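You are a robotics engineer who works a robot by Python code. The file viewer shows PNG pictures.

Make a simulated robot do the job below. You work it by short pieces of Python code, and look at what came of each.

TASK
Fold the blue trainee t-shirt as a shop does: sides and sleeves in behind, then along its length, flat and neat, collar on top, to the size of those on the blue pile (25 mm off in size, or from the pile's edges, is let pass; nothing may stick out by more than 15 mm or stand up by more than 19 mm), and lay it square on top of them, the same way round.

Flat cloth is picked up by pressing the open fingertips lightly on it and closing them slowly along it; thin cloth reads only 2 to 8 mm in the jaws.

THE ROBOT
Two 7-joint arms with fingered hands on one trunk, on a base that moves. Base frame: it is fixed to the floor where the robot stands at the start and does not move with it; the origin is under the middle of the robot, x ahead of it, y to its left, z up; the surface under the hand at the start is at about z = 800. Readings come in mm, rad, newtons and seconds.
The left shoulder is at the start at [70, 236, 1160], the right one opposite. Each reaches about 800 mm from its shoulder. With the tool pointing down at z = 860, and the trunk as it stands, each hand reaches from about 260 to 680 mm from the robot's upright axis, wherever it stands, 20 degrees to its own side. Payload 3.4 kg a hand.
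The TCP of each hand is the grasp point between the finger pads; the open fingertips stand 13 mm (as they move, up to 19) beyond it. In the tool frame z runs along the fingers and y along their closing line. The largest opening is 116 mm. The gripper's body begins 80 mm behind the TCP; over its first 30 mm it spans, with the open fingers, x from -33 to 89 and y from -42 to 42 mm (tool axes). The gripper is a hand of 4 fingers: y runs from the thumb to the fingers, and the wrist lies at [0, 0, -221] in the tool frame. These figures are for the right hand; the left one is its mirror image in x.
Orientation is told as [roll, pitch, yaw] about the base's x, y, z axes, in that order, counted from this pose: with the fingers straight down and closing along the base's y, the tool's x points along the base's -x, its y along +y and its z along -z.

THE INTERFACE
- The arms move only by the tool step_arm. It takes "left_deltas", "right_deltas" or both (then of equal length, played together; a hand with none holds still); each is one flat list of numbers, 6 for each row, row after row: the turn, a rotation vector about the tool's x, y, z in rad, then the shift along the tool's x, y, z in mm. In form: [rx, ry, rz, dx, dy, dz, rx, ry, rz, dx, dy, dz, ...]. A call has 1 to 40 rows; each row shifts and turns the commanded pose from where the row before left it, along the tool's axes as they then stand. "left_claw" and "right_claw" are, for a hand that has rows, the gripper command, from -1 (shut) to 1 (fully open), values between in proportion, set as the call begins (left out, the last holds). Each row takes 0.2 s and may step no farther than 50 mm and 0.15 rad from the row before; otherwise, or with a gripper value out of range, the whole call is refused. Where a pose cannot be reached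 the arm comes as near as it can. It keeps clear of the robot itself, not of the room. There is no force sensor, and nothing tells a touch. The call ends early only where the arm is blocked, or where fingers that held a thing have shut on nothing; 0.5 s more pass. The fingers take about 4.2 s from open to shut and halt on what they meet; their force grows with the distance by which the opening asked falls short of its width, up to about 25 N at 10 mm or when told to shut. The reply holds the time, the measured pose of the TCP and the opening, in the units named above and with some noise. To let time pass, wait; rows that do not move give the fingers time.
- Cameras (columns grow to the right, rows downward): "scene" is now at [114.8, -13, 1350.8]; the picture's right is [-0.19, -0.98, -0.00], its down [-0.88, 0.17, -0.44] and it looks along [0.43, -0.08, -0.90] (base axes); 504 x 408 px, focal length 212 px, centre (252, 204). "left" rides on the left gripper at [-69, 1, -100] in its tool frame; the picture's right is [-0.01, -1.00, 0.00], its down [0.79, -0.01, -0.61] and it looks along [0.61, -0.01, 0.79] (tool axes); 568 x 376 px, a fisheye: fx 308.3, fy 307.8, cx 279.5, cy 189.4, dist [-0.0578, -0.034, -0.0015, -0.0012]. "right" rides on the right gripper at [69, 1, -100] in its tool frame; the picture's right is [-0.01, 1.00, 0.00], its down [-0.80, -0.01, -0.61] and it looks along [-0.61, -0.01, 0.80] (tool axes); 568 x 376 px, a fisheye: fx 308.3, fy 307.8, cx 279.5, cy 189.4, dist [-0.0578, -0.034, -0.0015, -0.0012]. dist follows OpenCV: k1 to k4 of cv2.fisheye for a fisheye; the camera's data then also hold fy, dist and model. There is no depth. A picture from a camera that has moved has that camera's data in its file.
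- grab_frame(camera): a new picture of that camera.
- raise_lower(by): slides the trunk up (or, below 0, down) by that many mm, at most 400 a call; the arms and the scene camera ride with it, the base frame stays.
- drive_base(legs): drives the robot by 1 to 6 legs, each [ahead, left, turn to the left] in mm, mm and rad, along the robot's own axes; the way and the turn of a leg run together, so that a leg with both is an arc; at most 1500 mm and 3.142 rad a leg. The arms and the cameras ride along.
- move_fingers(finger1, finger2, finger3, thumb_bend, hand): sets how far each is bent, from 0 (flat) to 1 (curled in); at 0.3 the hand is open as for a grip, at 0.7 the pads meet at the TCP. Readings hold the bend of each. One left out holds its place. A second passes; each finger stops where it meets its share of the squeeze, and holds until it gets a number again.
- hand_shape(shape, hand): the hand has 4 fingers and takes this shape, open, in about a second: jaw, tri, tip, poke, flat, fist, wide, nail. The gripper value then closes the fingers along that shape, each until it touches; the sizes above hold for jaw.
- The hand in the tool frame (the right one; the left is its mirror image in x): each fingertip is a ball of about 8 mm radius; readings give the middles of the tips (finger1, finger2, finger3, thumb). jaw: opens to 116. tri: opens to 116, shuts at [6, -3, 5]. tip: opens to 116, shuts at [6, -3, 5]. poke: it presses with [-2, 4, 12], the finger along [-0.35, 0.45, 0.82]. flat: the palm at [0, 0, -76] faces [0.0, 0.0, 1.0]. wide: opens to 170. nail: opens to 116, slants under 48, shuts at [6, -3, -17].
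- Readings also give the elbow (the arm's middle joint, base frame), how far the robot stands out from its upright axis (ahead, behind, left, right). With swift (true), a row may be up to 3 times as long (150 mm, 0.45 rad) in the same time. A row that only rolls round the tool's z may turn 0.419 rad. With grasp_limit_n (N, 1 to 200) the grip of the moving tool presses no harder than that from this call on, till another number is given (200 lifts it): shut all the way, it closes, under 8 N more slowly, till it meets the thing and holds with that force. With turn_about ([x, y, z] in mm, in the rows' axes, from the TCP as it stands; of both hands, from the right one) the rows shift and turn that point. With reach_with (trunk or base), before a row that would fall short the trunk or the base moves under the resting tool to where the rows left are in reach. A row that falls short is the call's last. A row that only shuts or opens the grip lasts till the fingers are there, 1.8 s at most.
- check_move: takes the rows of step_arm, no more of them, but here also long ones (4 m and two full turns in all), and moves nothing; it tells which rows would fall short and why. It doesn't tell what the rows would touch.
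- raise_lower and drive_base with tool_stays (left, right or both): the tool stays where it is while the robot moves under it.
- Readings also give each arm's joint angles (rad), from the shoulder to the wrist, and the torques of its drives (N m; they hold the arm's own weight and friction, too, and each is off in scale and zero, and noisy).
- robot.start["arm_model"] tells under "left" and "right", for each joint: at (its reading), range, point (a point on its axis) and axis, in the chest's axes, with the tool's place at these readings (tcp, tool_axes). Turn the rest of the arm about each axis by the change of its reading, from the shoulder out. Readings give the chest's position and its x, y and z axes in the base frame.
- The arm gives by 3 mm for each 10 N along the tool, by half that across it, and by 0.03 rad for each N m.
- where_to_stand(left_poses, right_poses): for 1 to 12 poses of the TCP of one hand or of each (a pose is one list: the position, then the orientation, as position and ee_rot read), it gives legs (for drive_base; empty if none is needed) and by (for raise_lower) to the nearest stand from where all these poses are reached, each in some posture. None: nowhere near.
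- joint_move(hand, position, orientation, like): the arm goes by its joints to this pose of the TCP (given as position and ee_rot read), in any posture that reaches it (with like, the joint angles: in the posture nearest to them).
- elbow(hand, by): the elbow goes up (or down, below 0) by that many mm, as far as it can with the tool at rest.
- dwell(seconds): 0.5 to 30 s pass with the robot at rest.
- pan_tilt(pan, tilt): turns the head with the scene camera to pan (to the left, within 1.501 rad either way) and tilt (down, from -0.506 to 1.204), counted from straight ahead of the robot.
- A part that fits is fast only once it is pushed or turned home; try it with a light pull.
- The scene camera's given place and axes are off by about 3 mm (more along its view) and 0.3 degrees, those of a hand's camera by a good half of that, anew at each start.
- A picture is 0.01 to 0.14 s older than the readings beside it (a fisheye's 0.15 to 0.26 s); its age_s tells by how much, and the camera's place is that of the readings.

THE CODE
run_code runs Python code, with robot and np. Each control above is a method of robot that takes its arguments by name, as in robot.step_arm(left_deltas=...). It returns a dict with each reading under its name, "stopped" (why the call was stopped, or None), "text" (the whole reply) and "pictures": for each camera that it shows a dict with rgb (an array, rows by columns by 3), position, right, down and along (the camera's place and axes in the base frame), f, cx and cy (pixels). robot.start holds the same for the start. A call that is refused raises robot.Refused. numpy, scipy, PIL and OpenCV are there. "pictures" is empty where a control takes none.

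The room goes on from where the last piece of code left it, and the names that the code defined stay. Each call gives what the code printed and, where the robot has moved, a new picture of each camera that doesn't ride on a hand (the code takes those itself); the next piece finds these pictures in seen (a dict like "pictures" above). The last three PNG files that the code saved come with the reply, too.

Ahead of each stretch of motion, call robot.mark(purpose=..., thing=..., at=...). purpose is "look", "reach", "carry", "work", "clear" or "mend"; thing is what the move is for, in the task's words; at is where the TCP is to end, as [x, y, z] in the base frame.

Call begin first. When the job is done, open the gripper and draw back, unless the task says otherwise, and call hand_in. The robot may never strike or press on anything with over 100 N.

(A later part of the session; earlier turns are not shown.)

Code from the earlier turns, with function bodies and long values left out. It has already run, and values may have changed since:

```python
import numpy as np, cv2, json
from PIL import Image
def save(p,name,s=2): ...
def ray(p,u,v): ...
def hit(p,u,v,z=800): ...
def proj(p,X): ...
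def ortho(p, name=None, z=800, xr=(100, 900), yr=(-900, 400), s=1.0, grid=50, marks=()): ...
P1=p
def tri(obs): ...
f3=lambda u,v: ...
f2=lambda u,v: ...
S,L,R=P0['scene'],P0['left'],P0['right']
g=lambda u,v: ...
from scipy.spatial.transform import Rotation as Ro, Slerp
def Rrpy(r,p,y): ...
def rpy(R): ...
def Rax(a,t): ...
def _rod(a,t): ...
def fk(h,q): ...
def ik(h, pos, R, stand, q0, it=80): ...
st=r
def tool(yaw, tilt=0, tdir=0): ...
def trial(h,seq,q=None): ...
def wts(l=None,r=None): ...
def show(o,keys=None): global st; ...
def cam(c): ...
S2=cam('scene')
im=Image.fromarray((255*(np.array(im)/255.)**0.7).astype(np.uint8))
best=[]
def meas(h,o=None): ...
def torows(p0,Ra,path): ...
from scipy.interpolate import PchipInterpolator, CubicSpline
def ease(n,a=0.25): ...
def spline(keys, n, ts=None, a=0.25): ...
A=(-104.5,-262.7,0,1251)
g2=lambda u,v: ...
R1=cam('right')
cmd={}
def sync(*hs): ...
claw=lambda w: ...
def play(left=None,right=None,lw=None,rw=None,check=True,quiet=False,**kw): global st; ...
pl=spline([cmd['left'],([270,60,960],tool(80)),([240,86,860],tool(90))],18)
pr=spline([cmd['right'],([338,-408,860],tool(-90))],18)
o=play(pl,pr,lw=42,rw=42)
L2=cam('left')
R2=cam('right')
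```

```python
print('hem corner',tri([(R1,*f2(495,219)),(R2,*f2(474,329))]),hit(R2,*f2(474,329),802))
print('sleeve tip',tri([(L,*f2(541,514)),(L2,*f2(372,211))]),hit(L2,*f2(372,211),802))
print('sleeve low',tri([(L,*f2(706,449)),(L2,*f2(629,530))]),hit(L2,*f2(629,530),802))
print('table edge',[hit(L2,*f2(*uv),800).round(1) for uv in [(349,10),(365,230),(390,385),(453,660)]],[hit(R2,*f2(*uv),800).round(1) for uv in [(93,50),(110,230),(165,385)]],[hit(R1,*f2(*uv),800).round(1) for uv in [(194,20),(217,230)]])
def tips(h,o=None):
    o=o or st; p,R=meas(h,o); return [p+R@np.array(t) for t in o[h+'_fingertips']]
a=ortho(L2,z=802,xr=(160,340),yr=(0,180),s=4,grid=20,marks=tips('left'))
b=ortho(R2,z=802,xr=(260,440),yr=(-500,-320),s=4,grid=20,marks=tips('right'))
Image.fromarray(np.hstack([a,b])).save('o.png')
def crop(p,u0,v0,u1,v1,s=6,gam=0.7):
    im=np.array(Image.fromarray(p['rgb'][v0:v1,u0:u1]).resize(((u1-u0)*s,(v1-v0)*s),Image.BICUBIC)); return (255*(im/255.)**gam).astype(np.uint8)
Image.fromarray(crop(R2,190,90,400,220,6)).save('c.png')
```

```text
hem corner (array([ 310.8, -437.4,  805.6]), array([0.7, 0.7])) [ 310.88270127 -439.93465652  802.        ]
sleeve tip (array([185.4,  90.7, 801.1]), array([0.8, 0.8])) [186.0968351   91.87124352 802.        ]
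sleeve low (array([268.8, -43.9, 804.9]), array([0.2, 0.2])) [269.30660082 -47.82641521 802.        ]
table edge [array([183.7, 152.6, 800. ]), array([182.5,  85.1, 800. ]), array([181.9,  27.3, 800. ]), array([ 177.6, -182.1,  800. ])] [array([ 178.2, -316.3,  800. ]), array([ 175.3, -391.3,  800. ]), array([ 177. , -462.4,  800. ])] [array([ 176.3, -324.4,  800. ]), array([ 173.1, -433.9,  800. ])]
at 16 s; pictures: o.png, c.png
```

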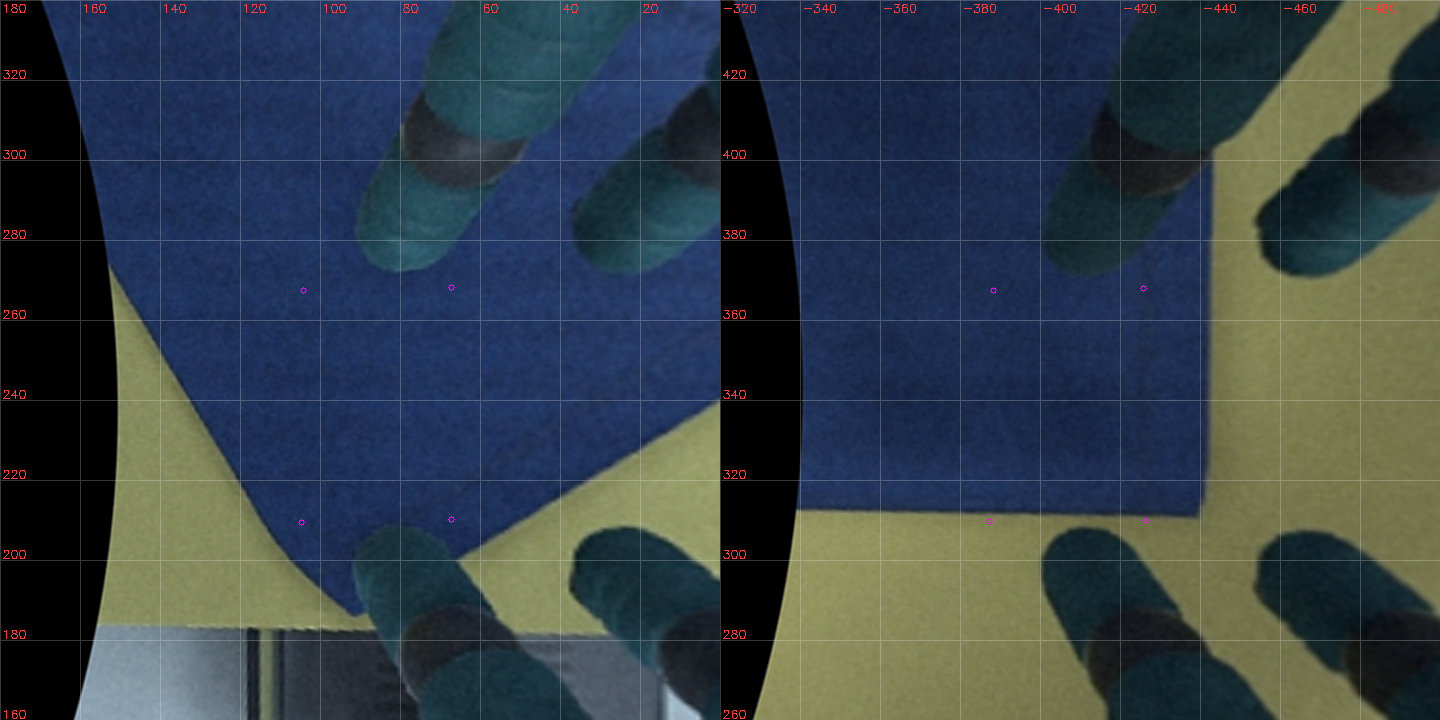

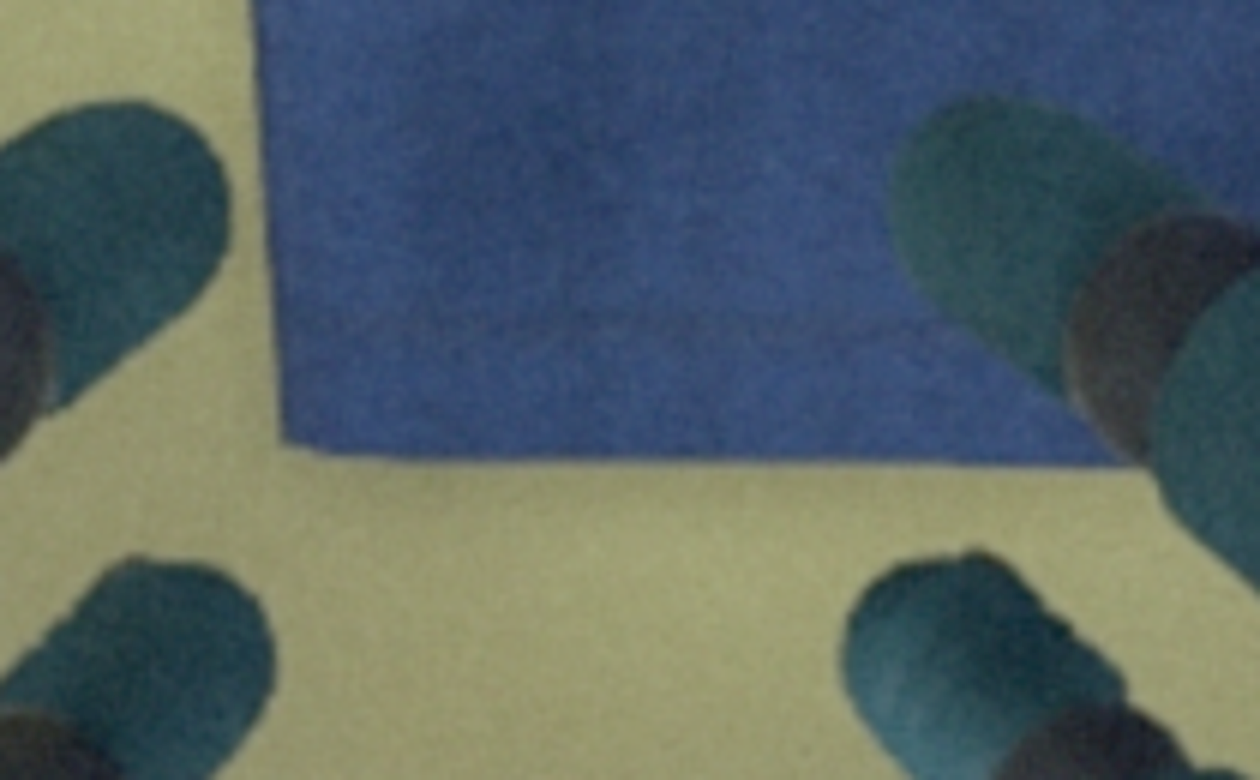

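```python
sync()
def tq(o): 
    for h in ('left','right'): print('  ',h,'tq',o[h+'_joint torques'],'tips',o[h+'_fingertips'],'bend',o[h+'_bend'])
def line(h,pos,R=None,n=8,a=0.3):
    return spline([cmd[h],(pos,cmd[h][1] if R is None else R)],n,ts=np.array([0,1.]),a=a)
def fz(h,o=None):
    # rough force at the TCP from the joint torques (includes weight)
    o=o or st; q=np.array(o[h+'_joint angles']); t,R,p,ax=fk(h,q); J=np.cross(ax,t-p).T/1000
    return J
o=play(line('left',[238,87,815],tool(90),8,0.45),line('right',[344,-408,815],tool(-90),8,0.45))
tq(o)
L3=cam('left'); R3=cam('right')
Image.fromarray(np.vstack([crop(L3,130,60,440,240,4),crop(R3,130,60,440,240,4)])).save('c.png')
```

```text
t 18.5 stopped None base [-104.6, -262.7, -0.003] chest [-99.6, -260.0, 1249.7]
  left [237.5, 87.2, 815.5] [0.005, -0.003, 1.569] w 42.6 q [1.4, 1.36, -2.12, 2.0, -1.96, 0.96, 0.78] el [46.0, 237.0, 1221.0]
  right [343.7, -408.3, 815.5] [0.0, 0.0, -1.576] w 42.3 q [1.19, 0.65, -1.75, 1.63, 1.23, -1.19, 1.08] el [184.0, -640.0, 1159.0]
   left tq [5.84, 2.0, 3.83, 0.32, -0.08, 0.15, 0.02] tips [[-18.9, 29.5, 5.1], [18.7, 28.7, 4.9], [18.5, -29.4, 5.0], [-18.6, -28.6, 4.2]] bend [0.56, 0.56, 0.56, 0.55]
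   right tq [10.61, 1.57, 5.04, 1.99, 0.07, 0.05, 0.03] tips [[18.6, 29.5, 3.9], [-19.4, 29.3, 4.5], [-19.3, -28.9, 4.6], [19.6, -28.7, 4.4]] bend [0.56, 0.56, 0.56, 0.55]
at 18 s; pictures: scene, c.png
```

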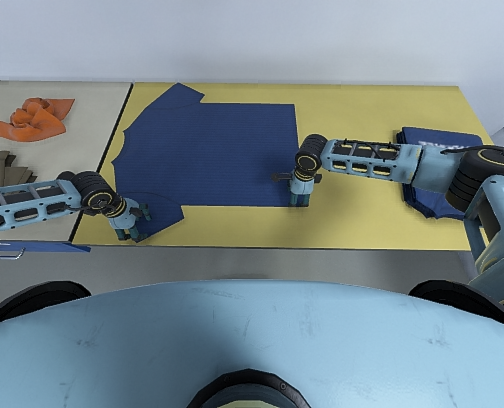

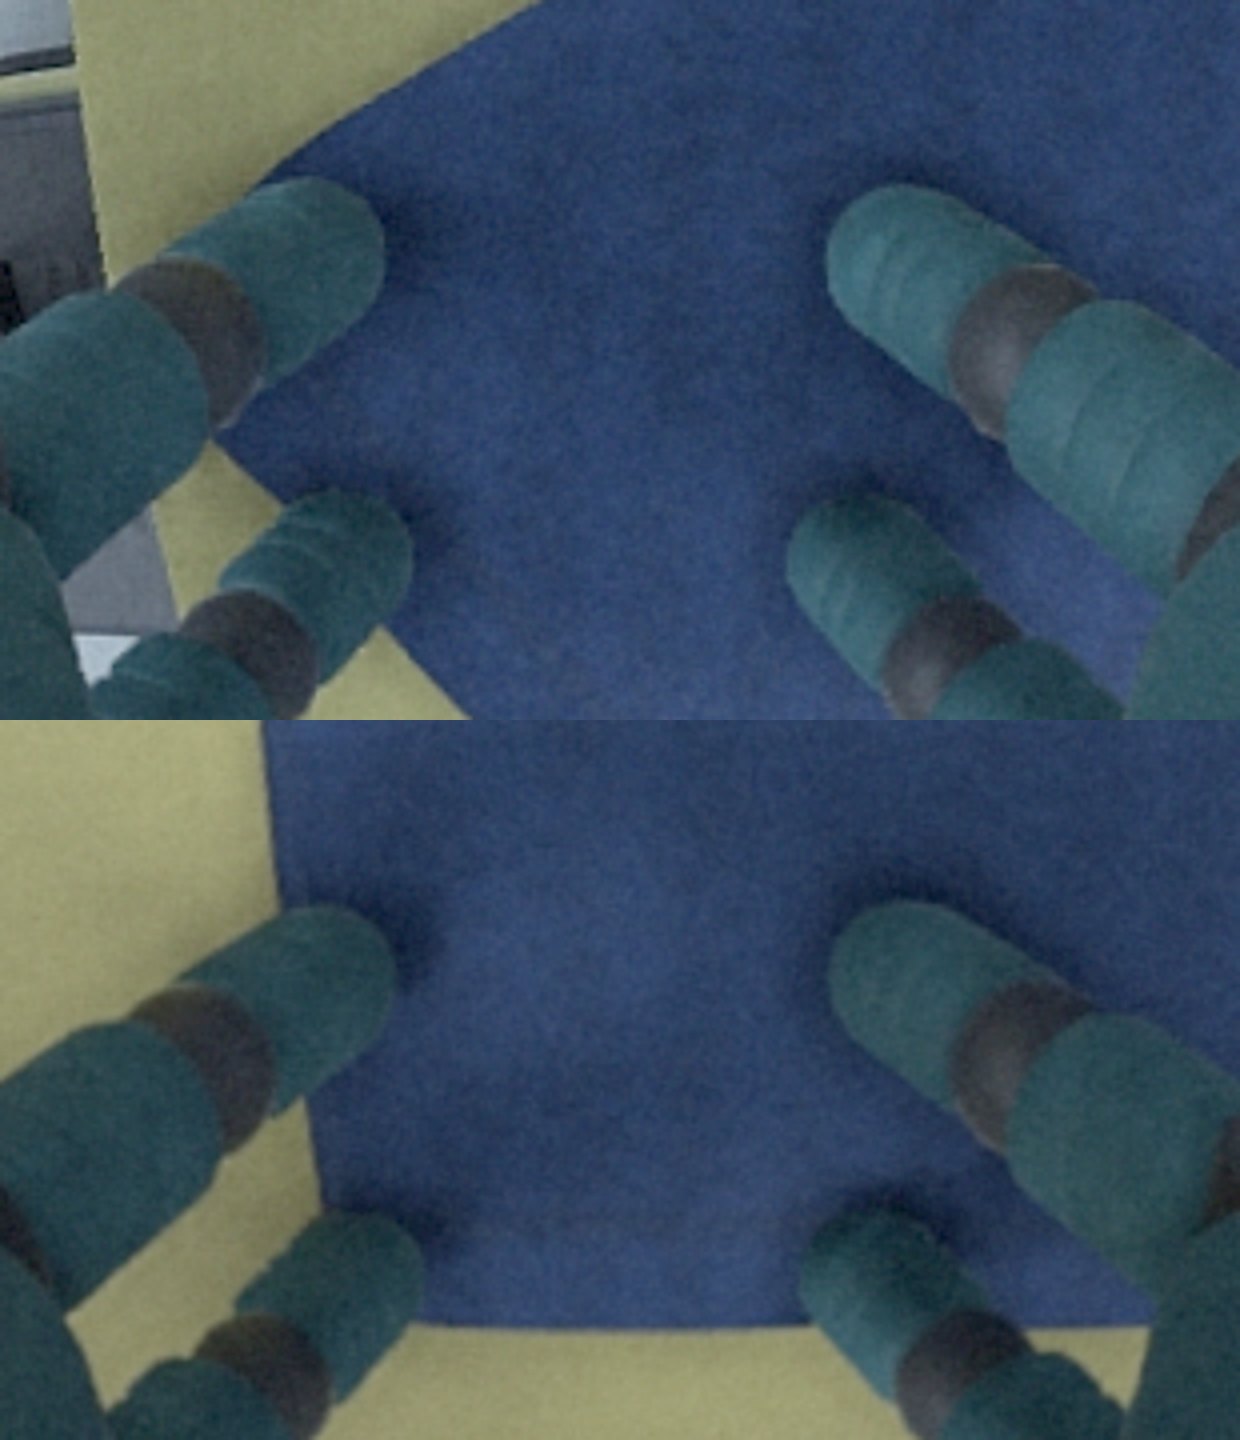

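```python
o=play(line('left',[238,87,811.8],n=2),line('right',[344,-408,812.3],n=2))
tq(o)
```

```text
t 19.4 stopped None base [-104.5, -262.6, -0.003] chest [-101.3, -260.4, 1249.9]
  left [237.3, 86.9, 815.1] [0.0, -0.005, 1.569] w 41.6 q [1.4, 1.35, -2.11, 2.0, -1.96, 0.96, 0.78] el [47.0, 237.0, 1221.0]
  right [343.6, -408.2, 814.9] [0.005, 0.0, -1.576] w 42.1 q [1.19, 0.65, -1.75, 1.62, 1.22, -1.19, 1.08] el [184.0, -639.0, 1158.0]
   left tq [3.78, 0.49, 2.65, 0.01, 0.17, -0.06, 0.09] tips [[-18.9, 29.5, 5.1], [18.8, 28.8, 3.9], [19.1, -29.5, 4.4], [-19.0, -28.7, 4.6]] bend [0.56, 0.56, 0.56, 0.56]
   right tq [8.28, 1.07, 3.25, 2.11, 0.35, 0.26, -0.02] tips [[18.4, 29.0, 5.5], [-19.5, 29.1, 4.9], [-19.3, -28.9, 4.6], [19.6, -28.7, 4.4]] bend [0.56, 0.56, 0.56, 0.55]
at 20 s; pictures: scene
```

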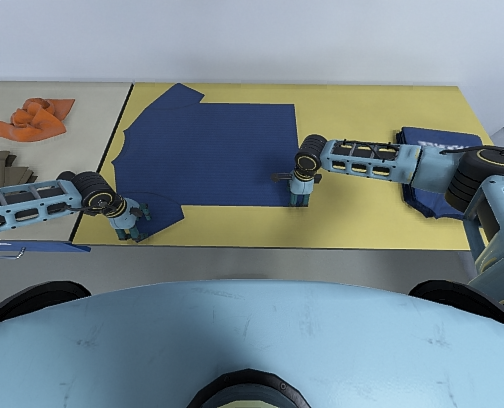

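```python
robot.mark(purpose='reach',thing='pinch near sleeve tip and hem corner of the t-shirt',at=[238,87,815])
o=play(line('left',[238,87,812.8],n=9),line('right',[344,-408,813],n=9),lw=0,rw=0,check=False)
tq(o)
L3=cam('left'); R3=cam('right')
Image.fromarray(np.vstack([crop(L3,130,40,440,240,4),crop(R3,130,40,440,240,4)])).save('c.png')
```

```text
t 23.9 stopped None base [-104.6, -262.7, -0.003] chest [-100.1, -260.2, 1249.6]
  left [237.7, 86.8, 814.9] [0.005, -0.004, 1.567] w 2.8 q [1.4, 1.35, -2.11, 2.0, -1.96, 0.96, 0.78] el [47.0, 237.0, 1221.0]
  right [344.3, -408.3, 814.4] [0.0, 0.002, -1.574] w 2.3 q [1.19, 0.65, -1.75, 1.62, 1.23, -1.19, 1.07] el [184.0, -640.0, 1158.0]
   left tq [5.08, 2.05, 3.72, 0.1, -0.17, 0.27, 0.02] tips [[-18.7, 6.5, 5.4], [19.4, 3.1, 3.9], [19.0, -12.6, 4.3], [-19.0, -7.7, 3.6]] bend [0.7, 0.72, 0.67, 0.69]
   right tq [10.05, 1.39, 4.25, 1.47, 0.04, -0.23, -0.01] tips [[18.8, 13.5, 4.4], [-19.4, 4.2, 2.3], [-19.8, -11.5, 1.8], [19.1, -1.9, 4.8]] bend [0.66, 0.72, 0.69, 0.7]
at 25 s; pictures: scene, c.png
```

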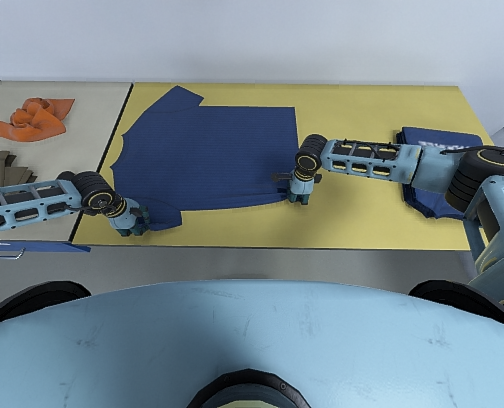

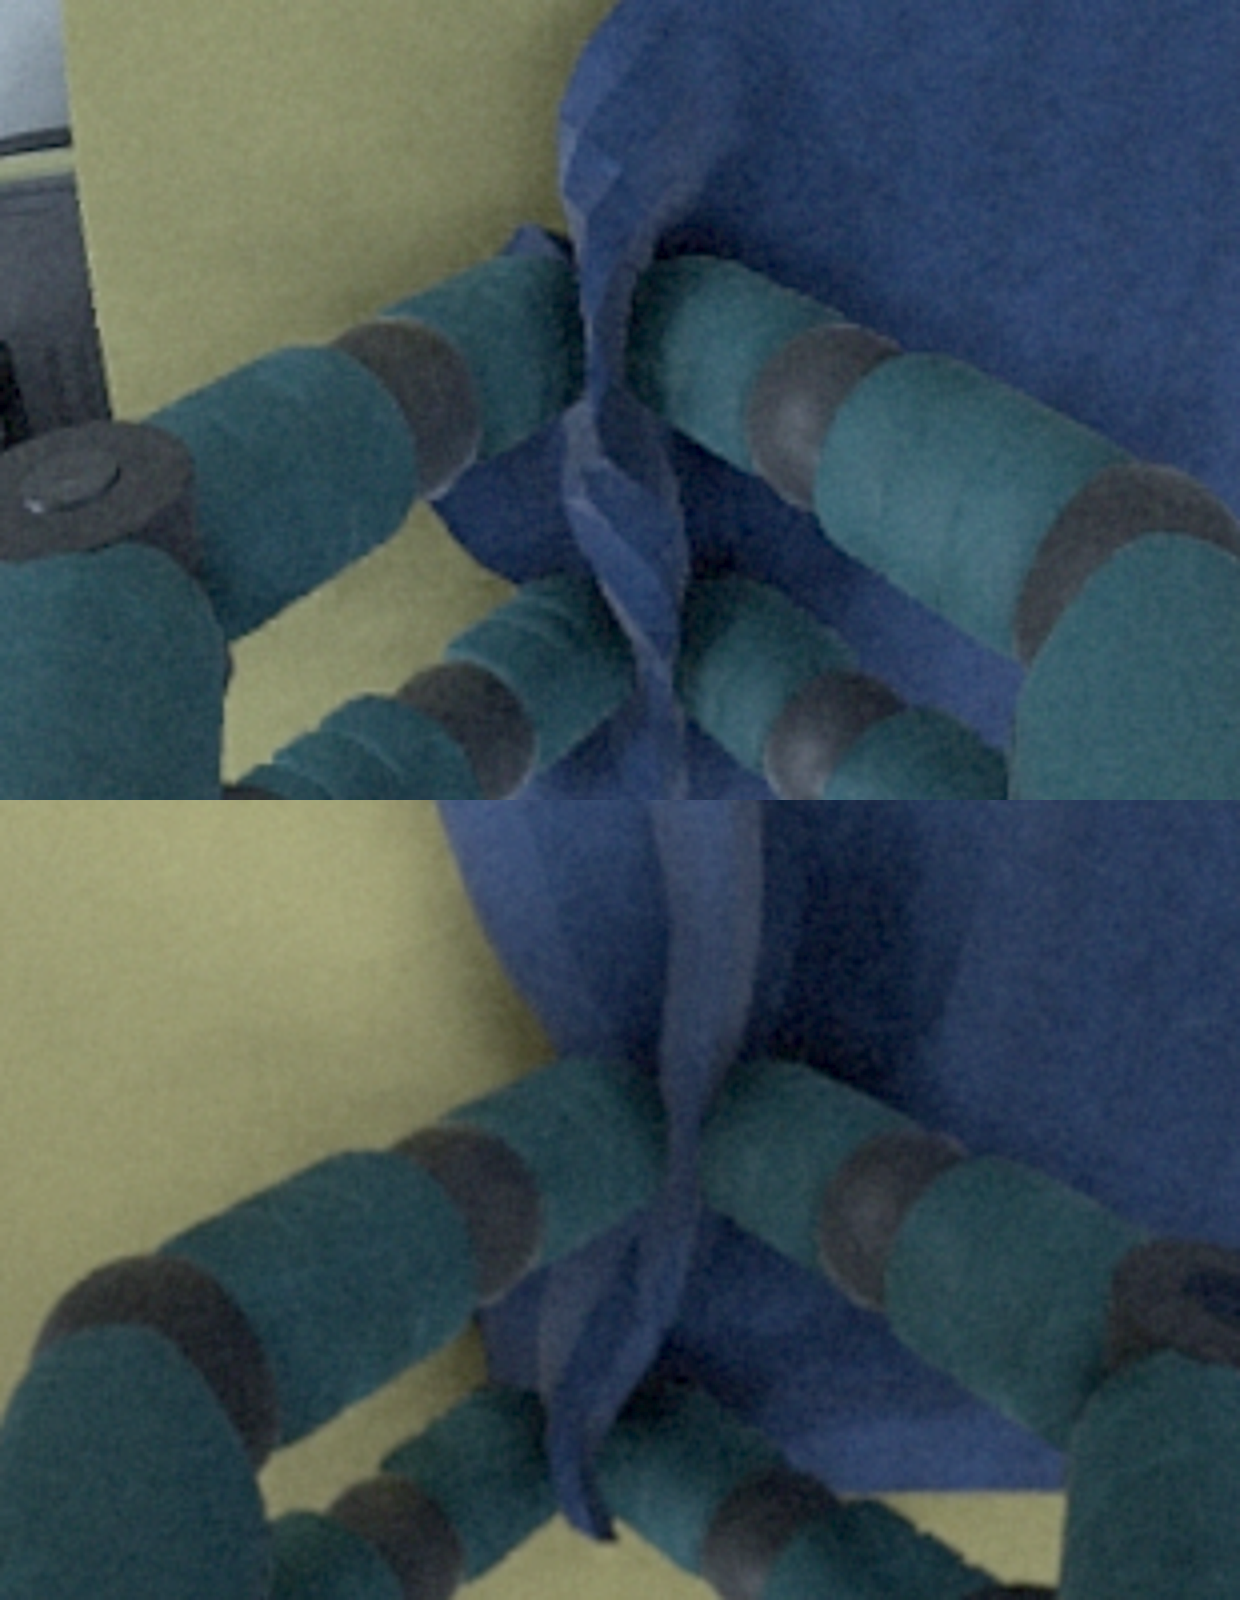

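```python
Sx=cam('scene'); a=ortho(Sx,z=804,xr=(50,1000),yr=(-500,350),s=0.9)
robot.mark(purpose='work',thing='draw the t-shirt nearer by its near side',at=[123,87,838])
pl=spline([cmd['left'],([228,87,830],tool(90)),([123,87,838],tool(90))],12)
pr=spline([cmd['right'],([334,-408,830],tool(-90)),([229,-408,838],tool(-90))],12)
o=play(pl,pr)
S3=cam('scene'); b=ortho(S3,z=804,xr=(50,1000),yr=(-500,350),s=0.9)
Image.fromarray(np.hstack([a,b])).save('o.png')
L3=cam('left'); R3=cam('right')
Image.fromarray(np.vstack([crop(L3,0,0,568,376,2),crop(R3,0,0,568,376,2)])).save('c.png')
```

```text
t 28.1 stopped None base [-104.5, -262.7, -0.003] chest [-100.1, -259.9, 1250.5]
  left [122.7, 86.7, 838.4] [0.005, -0.004, 1.567] w 2.8 q [1.29, 1.75, -2.15, 2.38, -2.23, 0.99, 0.82] el [-60.0, 249.0, 1242.0]
  right [228.9, -408.4, 837.6] [-0.002, 0.0, -1.576] w 2.1 q [1.17, 0.85, -1.81, 2.12, 1.03, -1.26, 1.39] el [150.0, -684.0, 1165.0]
at 28 s; pictures: scene, o.png, c.png
```

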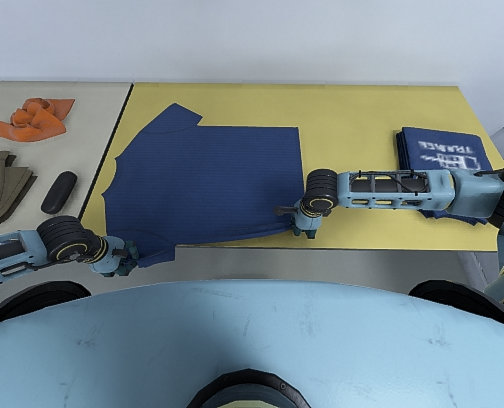

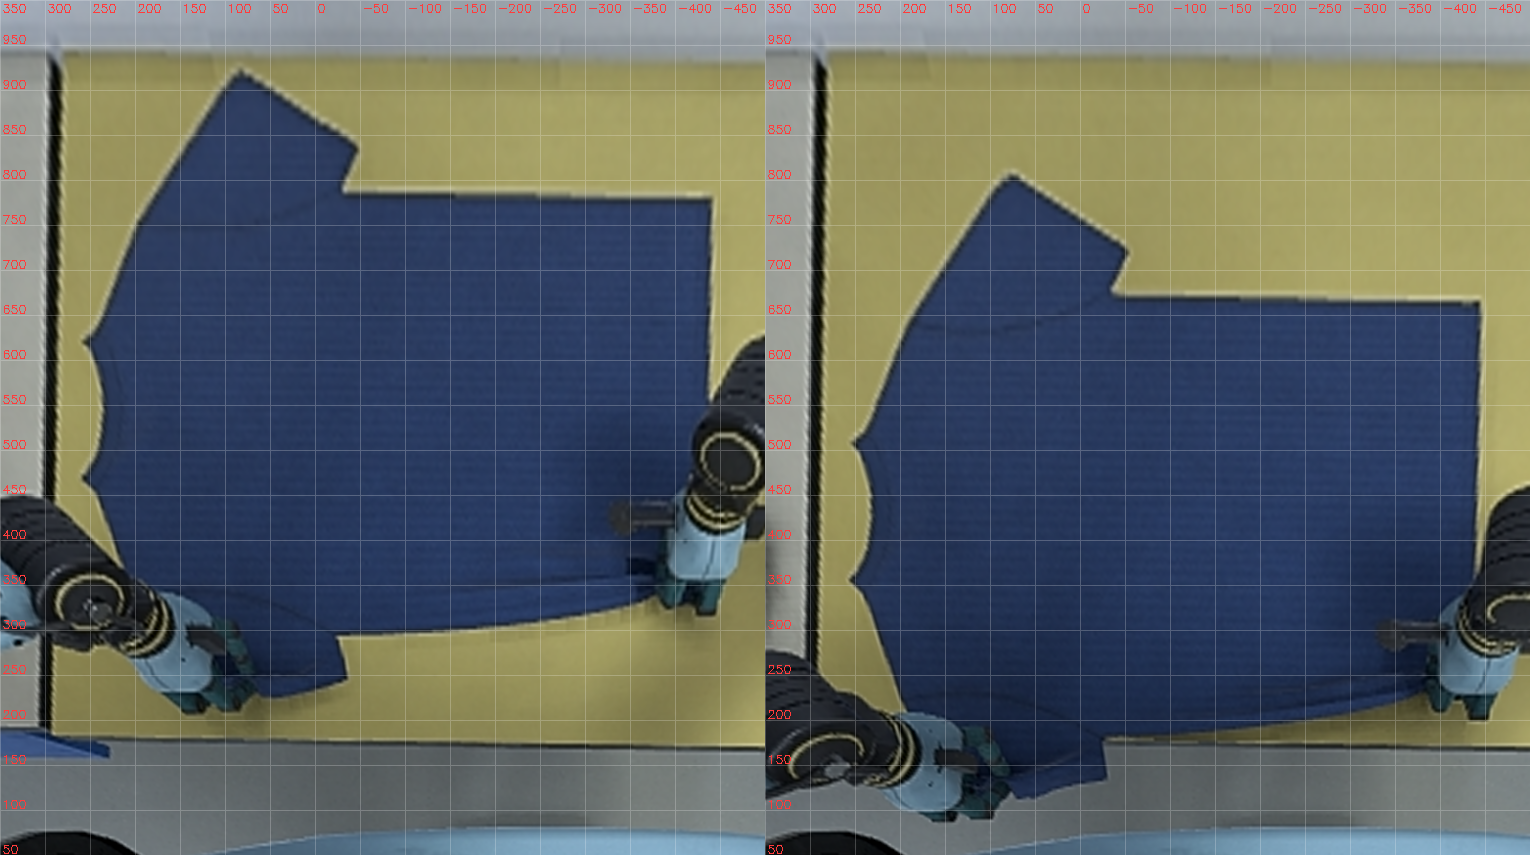

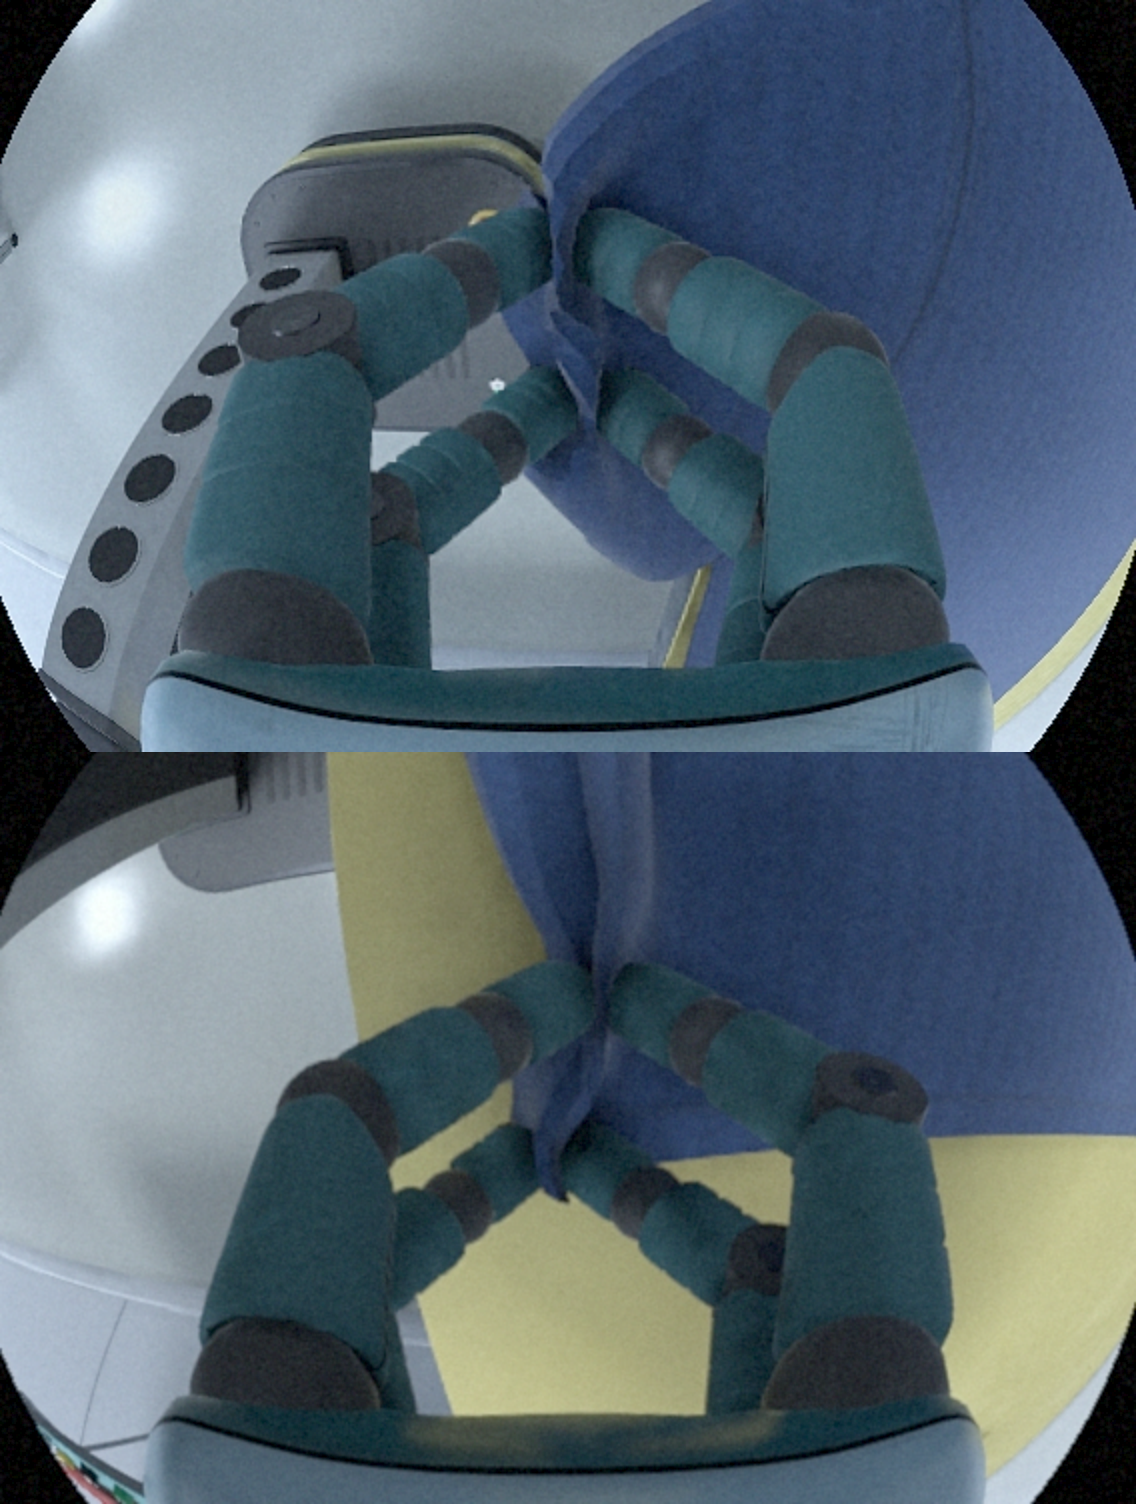

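```python
def arc(h,xb,r,yaw,zend,tilt_end,tdir,n,y1=None,k=0.88,z0=None,u0=None,u1=None,a=0.2,xend=None):
    p0,Rs=cmd[h]; y1=p0[1] if y1 is None else y1
    out=[]
    for t in ease(n,a):
        x=p0[0]+(xend-p0[0])*(0.5-0.5*np.cos(np.pi*t))*0.5+(xend-p0[0])*t*0.5
        s=(x-p0[0])/(xend-p0[0]); base=p0[2]+(zend-p0[2])*s
        z=base+(z0-(p0[2]+zend)/2)*4*s*(1-s)
        out.append((np.array([x,p0[1]+(y1-p0[1])*s,z]),tool(yaw,tilt_end*t*t*(3-2*t),tdir)))
    return out
robot.mark(purpose='work',thing='fold the near side and sleeve of the t-shirt in',at=[446,82,834])
pl=arc('left',285,169,90,834,8,180,26,y1=82,z0=962,xend=447)
pr=arc('right',276,55,-90,838,32,180,26,y1=-410,z0=872,xend=330)
o=play(pl,pr)
def views(xr=(130,850),yr=(-500,350),z=806,s=1.5,hands=True):
    global Sx,Lx,Rx
    Sx=cam('scene'); im=ortho(Sx,z=z,xr=xr,yr=yr,s=s); Image.fromarray((255*(im/255.)**0.75).astype(np.uint8)).save('o.png')
    if hands:
        Lx=cam('left'); Rx=cam('right')
        Image.fromarray(np.vstack([crop(Lx,0,0,568,376,2),crop(Rx,0,0,568,376,2)])).save('c.png')
views()
```

```text
t 33.8 stopped None base [-104.6, -262.7, -0.003] chest [-97.8, -260.1, 1250.4]
  left [447.9, 82.2, 833.1] [0.145, -0.002, 1.571] w 2.8 q [1.28, 0.6, -1.76, 0.79, -1.47, 1.29, 0.18] el [198.0, 107.0, 1176.0]
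  right [329.9, -410.4, 837.5] [-0.553, 0.0, -1.569] w 1.8 q [1.18, 0.38, -1.66, 1.02, 1.72, -1.62, 0.65] el [212.0, -571.0, 1147.0]
at 34 s; pictures: scene, o.png, c.png
```

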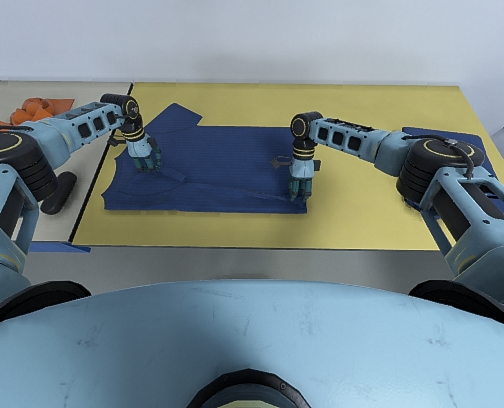

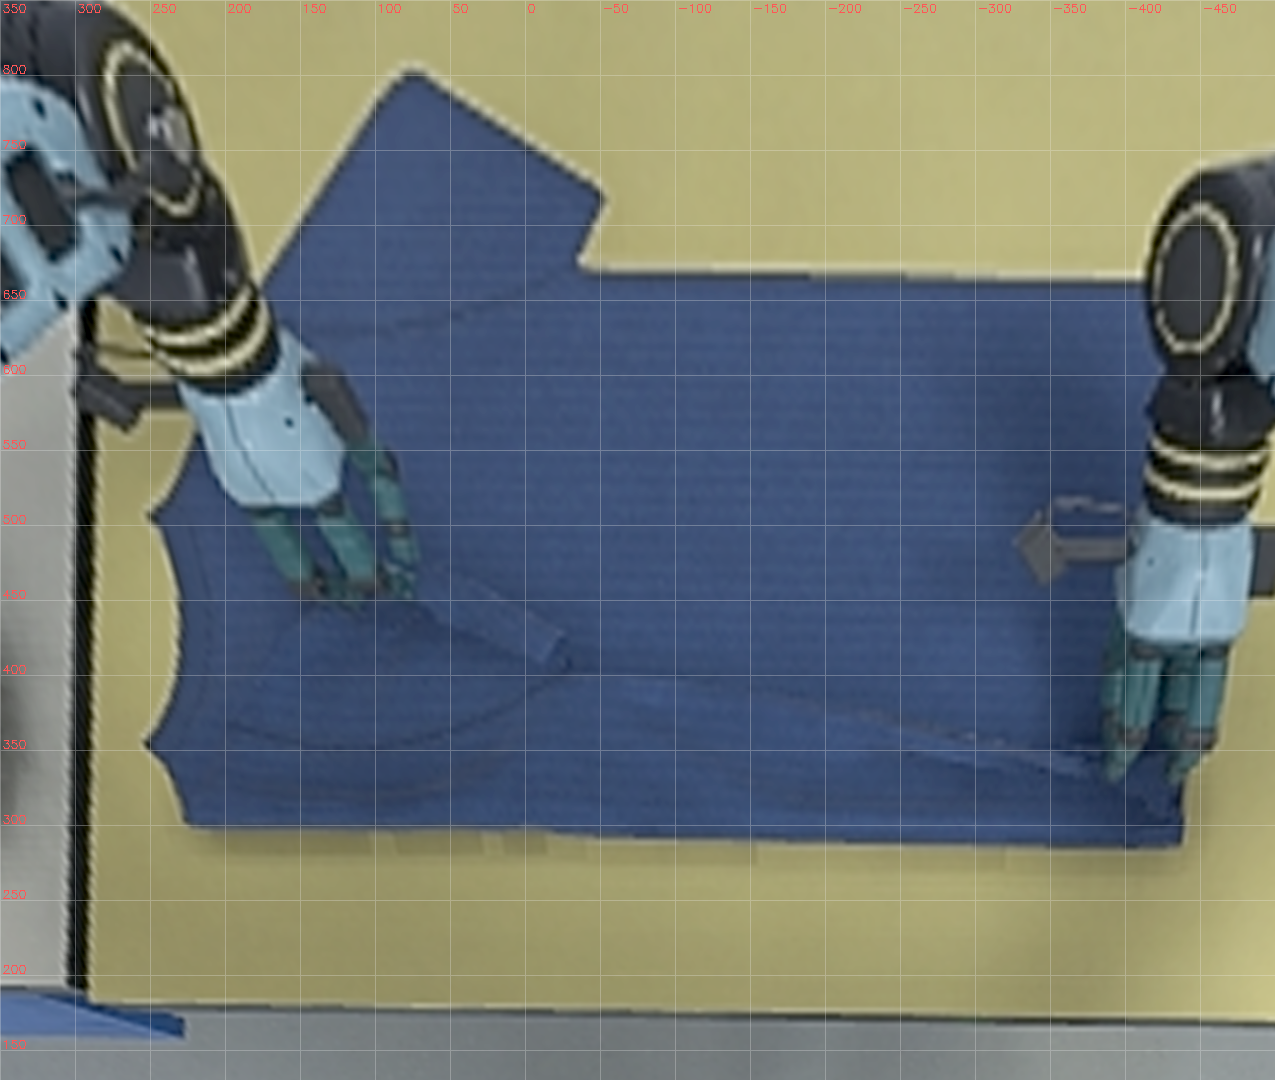

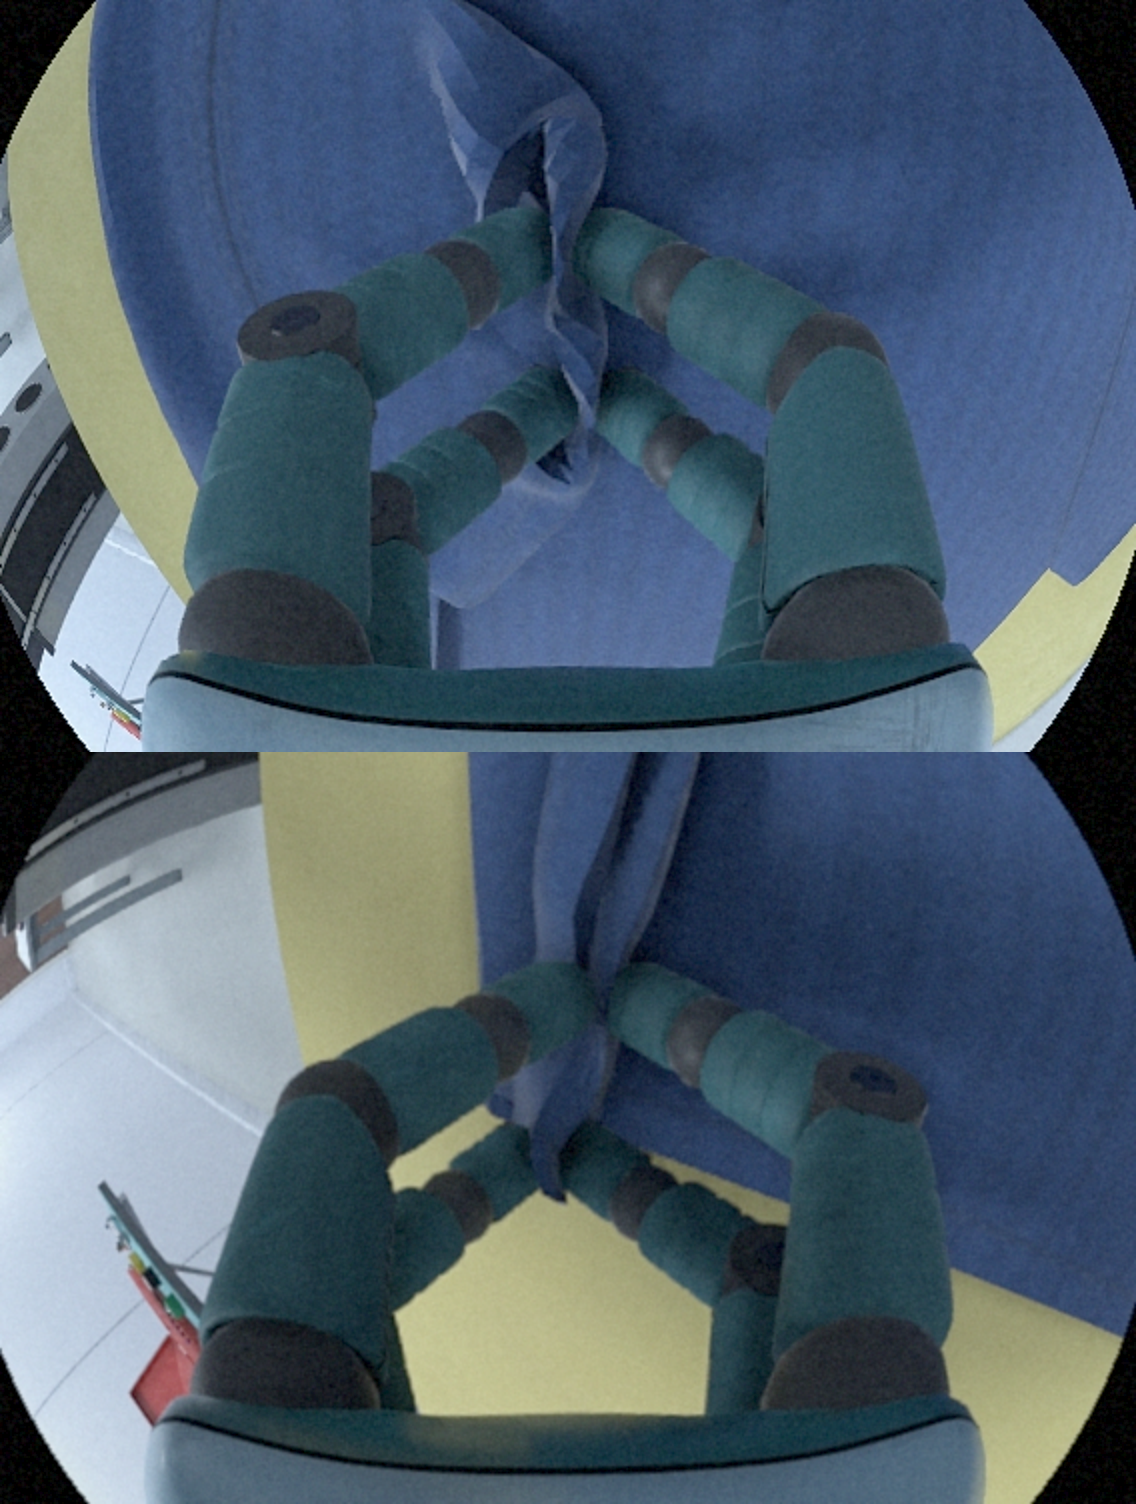

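```python
robot.mark(purpose='clear',thing='near side of the t-shirt',at=[495,82,836])
o=play(line('left',[450,82,834],tool(90,6,180),n=5),line('right',[334,-410,841],tool(-90,28,180),n=5),lw=36,rw=32)
views()
```

```text
t 35.0 stopped None base [-104.5, -262.7, -0.003] chest [-97.9, -260.1, 1250.4]
  left [450.5, 82.7, 832.8] [0.113, -0.002, 1.571] w 36.3 q [1.28, 0.63, -1.76, 0.83, -1.48, 1.26, 0.21] el [194.0, 113.0, 1177.0]
  right [333.5, -410.3, 840.2] [-0.492, -0.002, -1.569] w 34.0 q [1.2, 0.42, -1.66, 1.11, 1.68, -1.58, 0.69] el [210.0, -581.0, 1152.0]
at 36 s; pictures: scene, o.png, c.png
```

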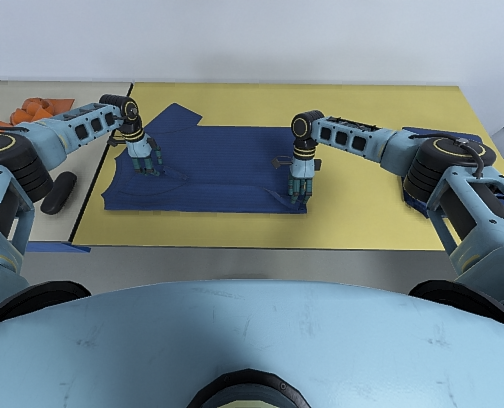

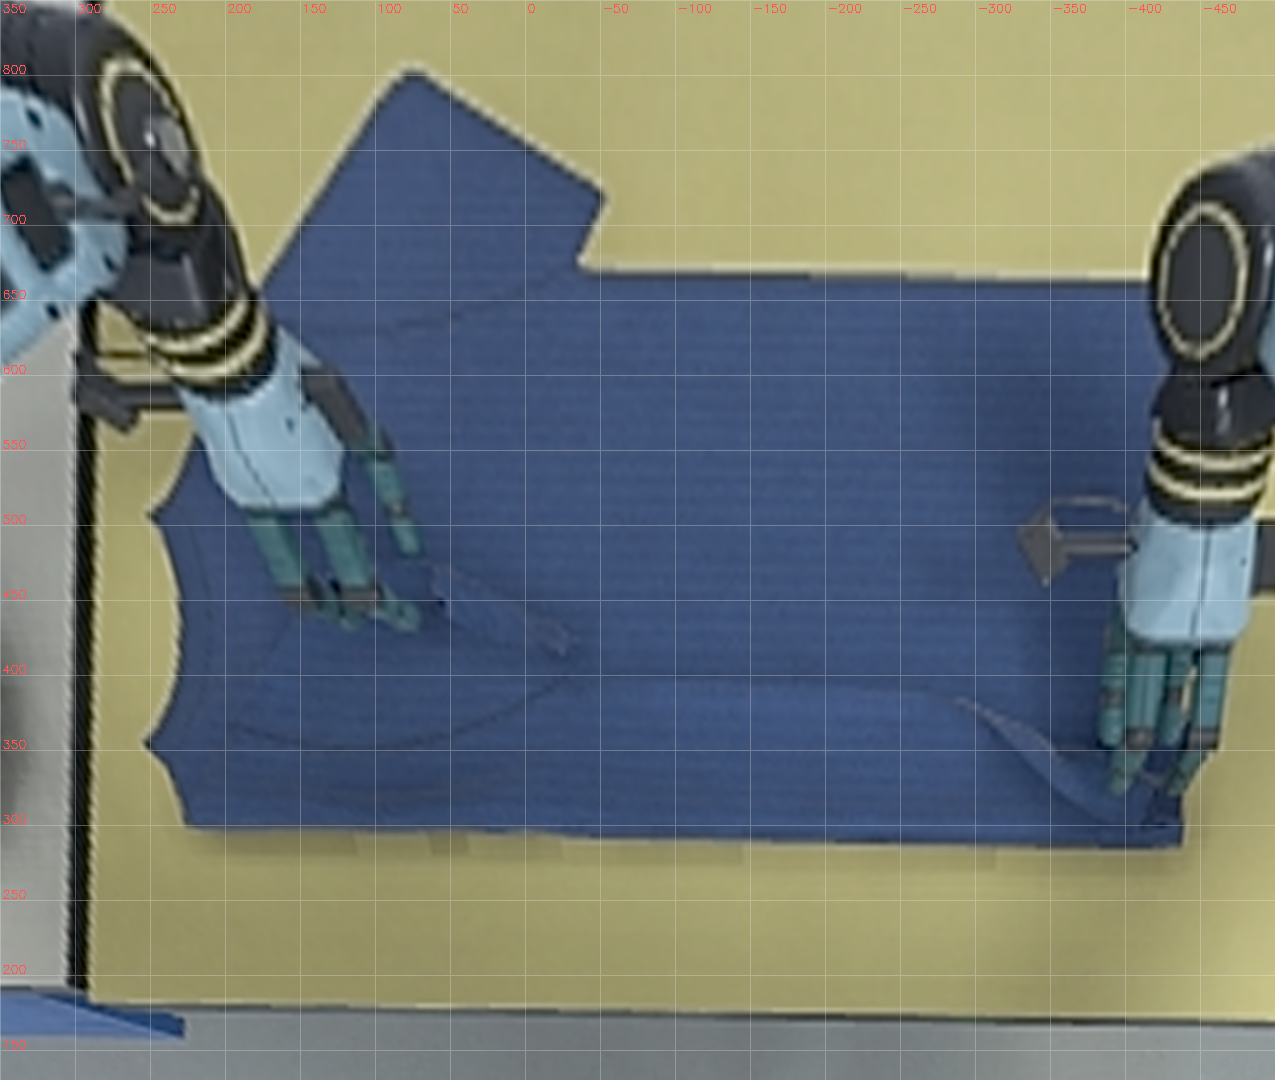

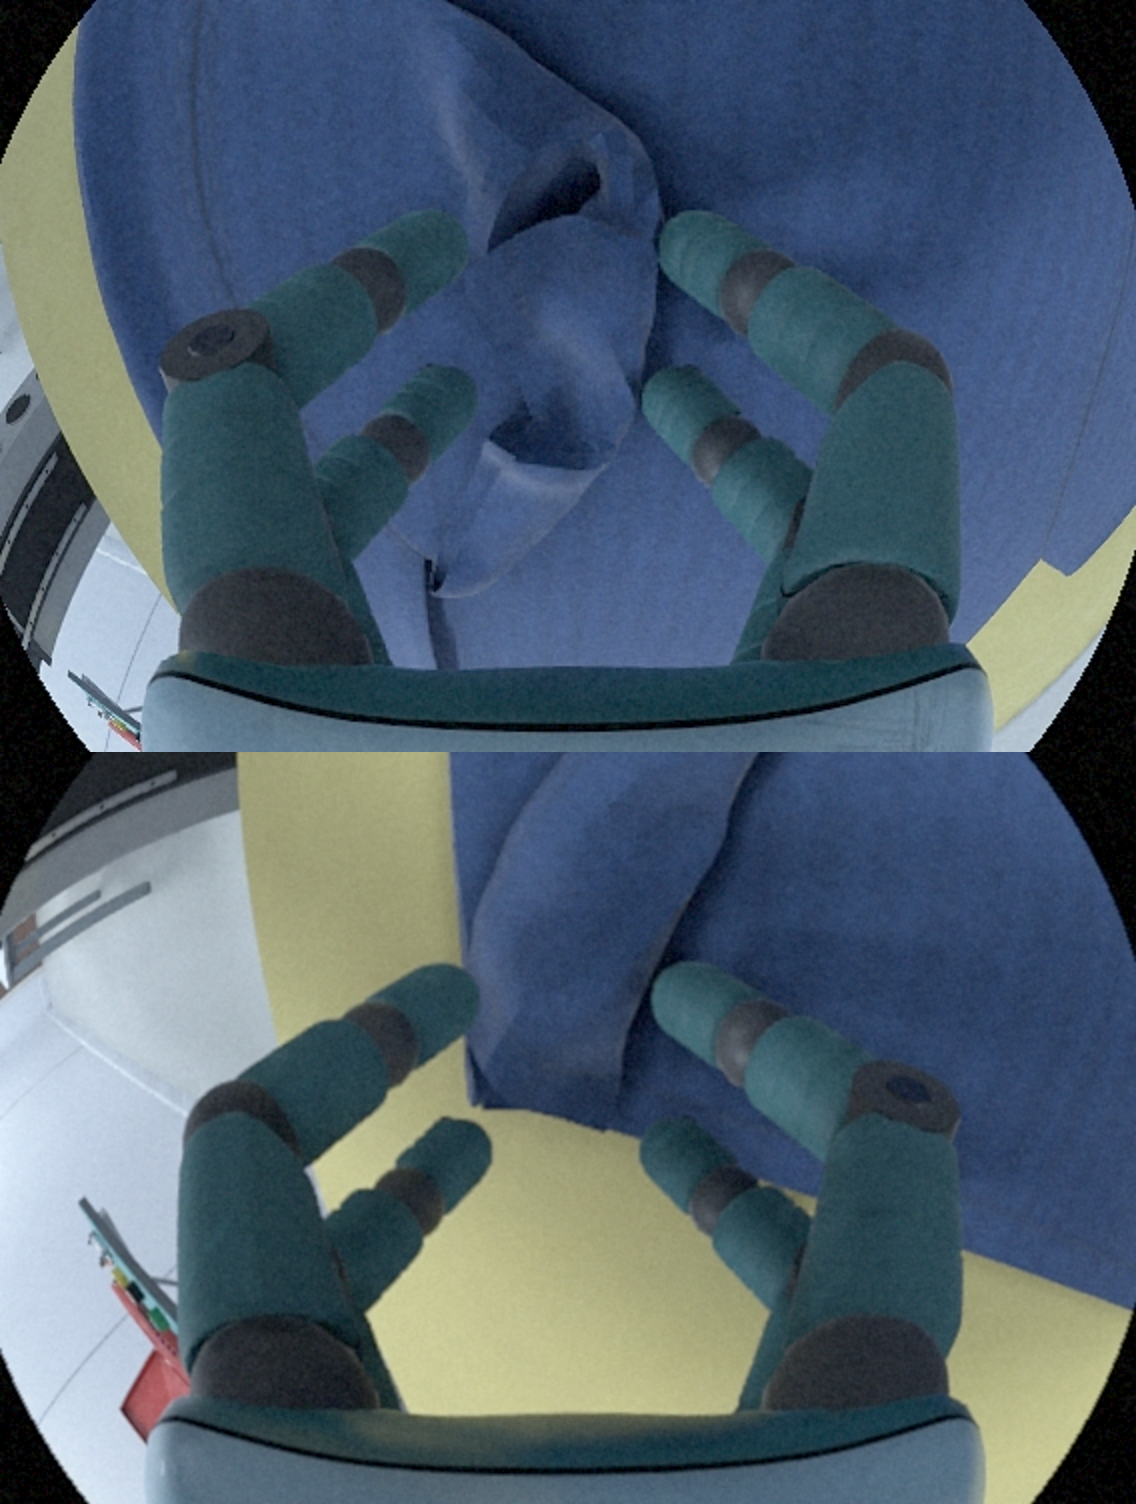

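```python
def enh(im,lo=None):
    g=im.astype(float); g=cv2.GaussianBlur(g,(0,0),1.2); b=g[...,2]; m=(b>g[...,0]*1.25)&(b>g[...,1]*1.2)
    l=g.mean(2); lo,hi=np.percentile(l[m],[1,99.7]); 
    out=np.clip((l-lo)/(hi-lo),0,1)[...,None]*np.array([215,225,255]); return np.where(m[...,None],out,g).astype(np.uint8)
Lx=cam('left'); Rx=cam('right')
a=ortho(Lx,z=815,xr=(340,540),yr=(-60,180),s=3.2,grid=20,marks=tips('left'))
b=ortho(Rx,z=815,xr=(260,460),yr=(-480,-240),s=3.2,grid=20,marks=tips('right'))
Image.fromarray((255*(np.hstack([a,b])/255.)**0.6).astype(np.uint8)).save('o.png')
Image.fromarray(crop(Lx,160,0,400,320,4,0.6)).save('c.png')
print(np.round(tips('left')),np.round(tips('right')))
```

```text
[[423. 102. 831.]
 [424.  64. 832.]
 [476.  64. 825.]
 [476. 102. 825.]] [[ 353. -391.  824.]
 [ 353. -429.  826.]
 [ 310. -430.  847.]
 [ 310. -391.  848.]]
at 36 s; pictures: o.png, c.png
```

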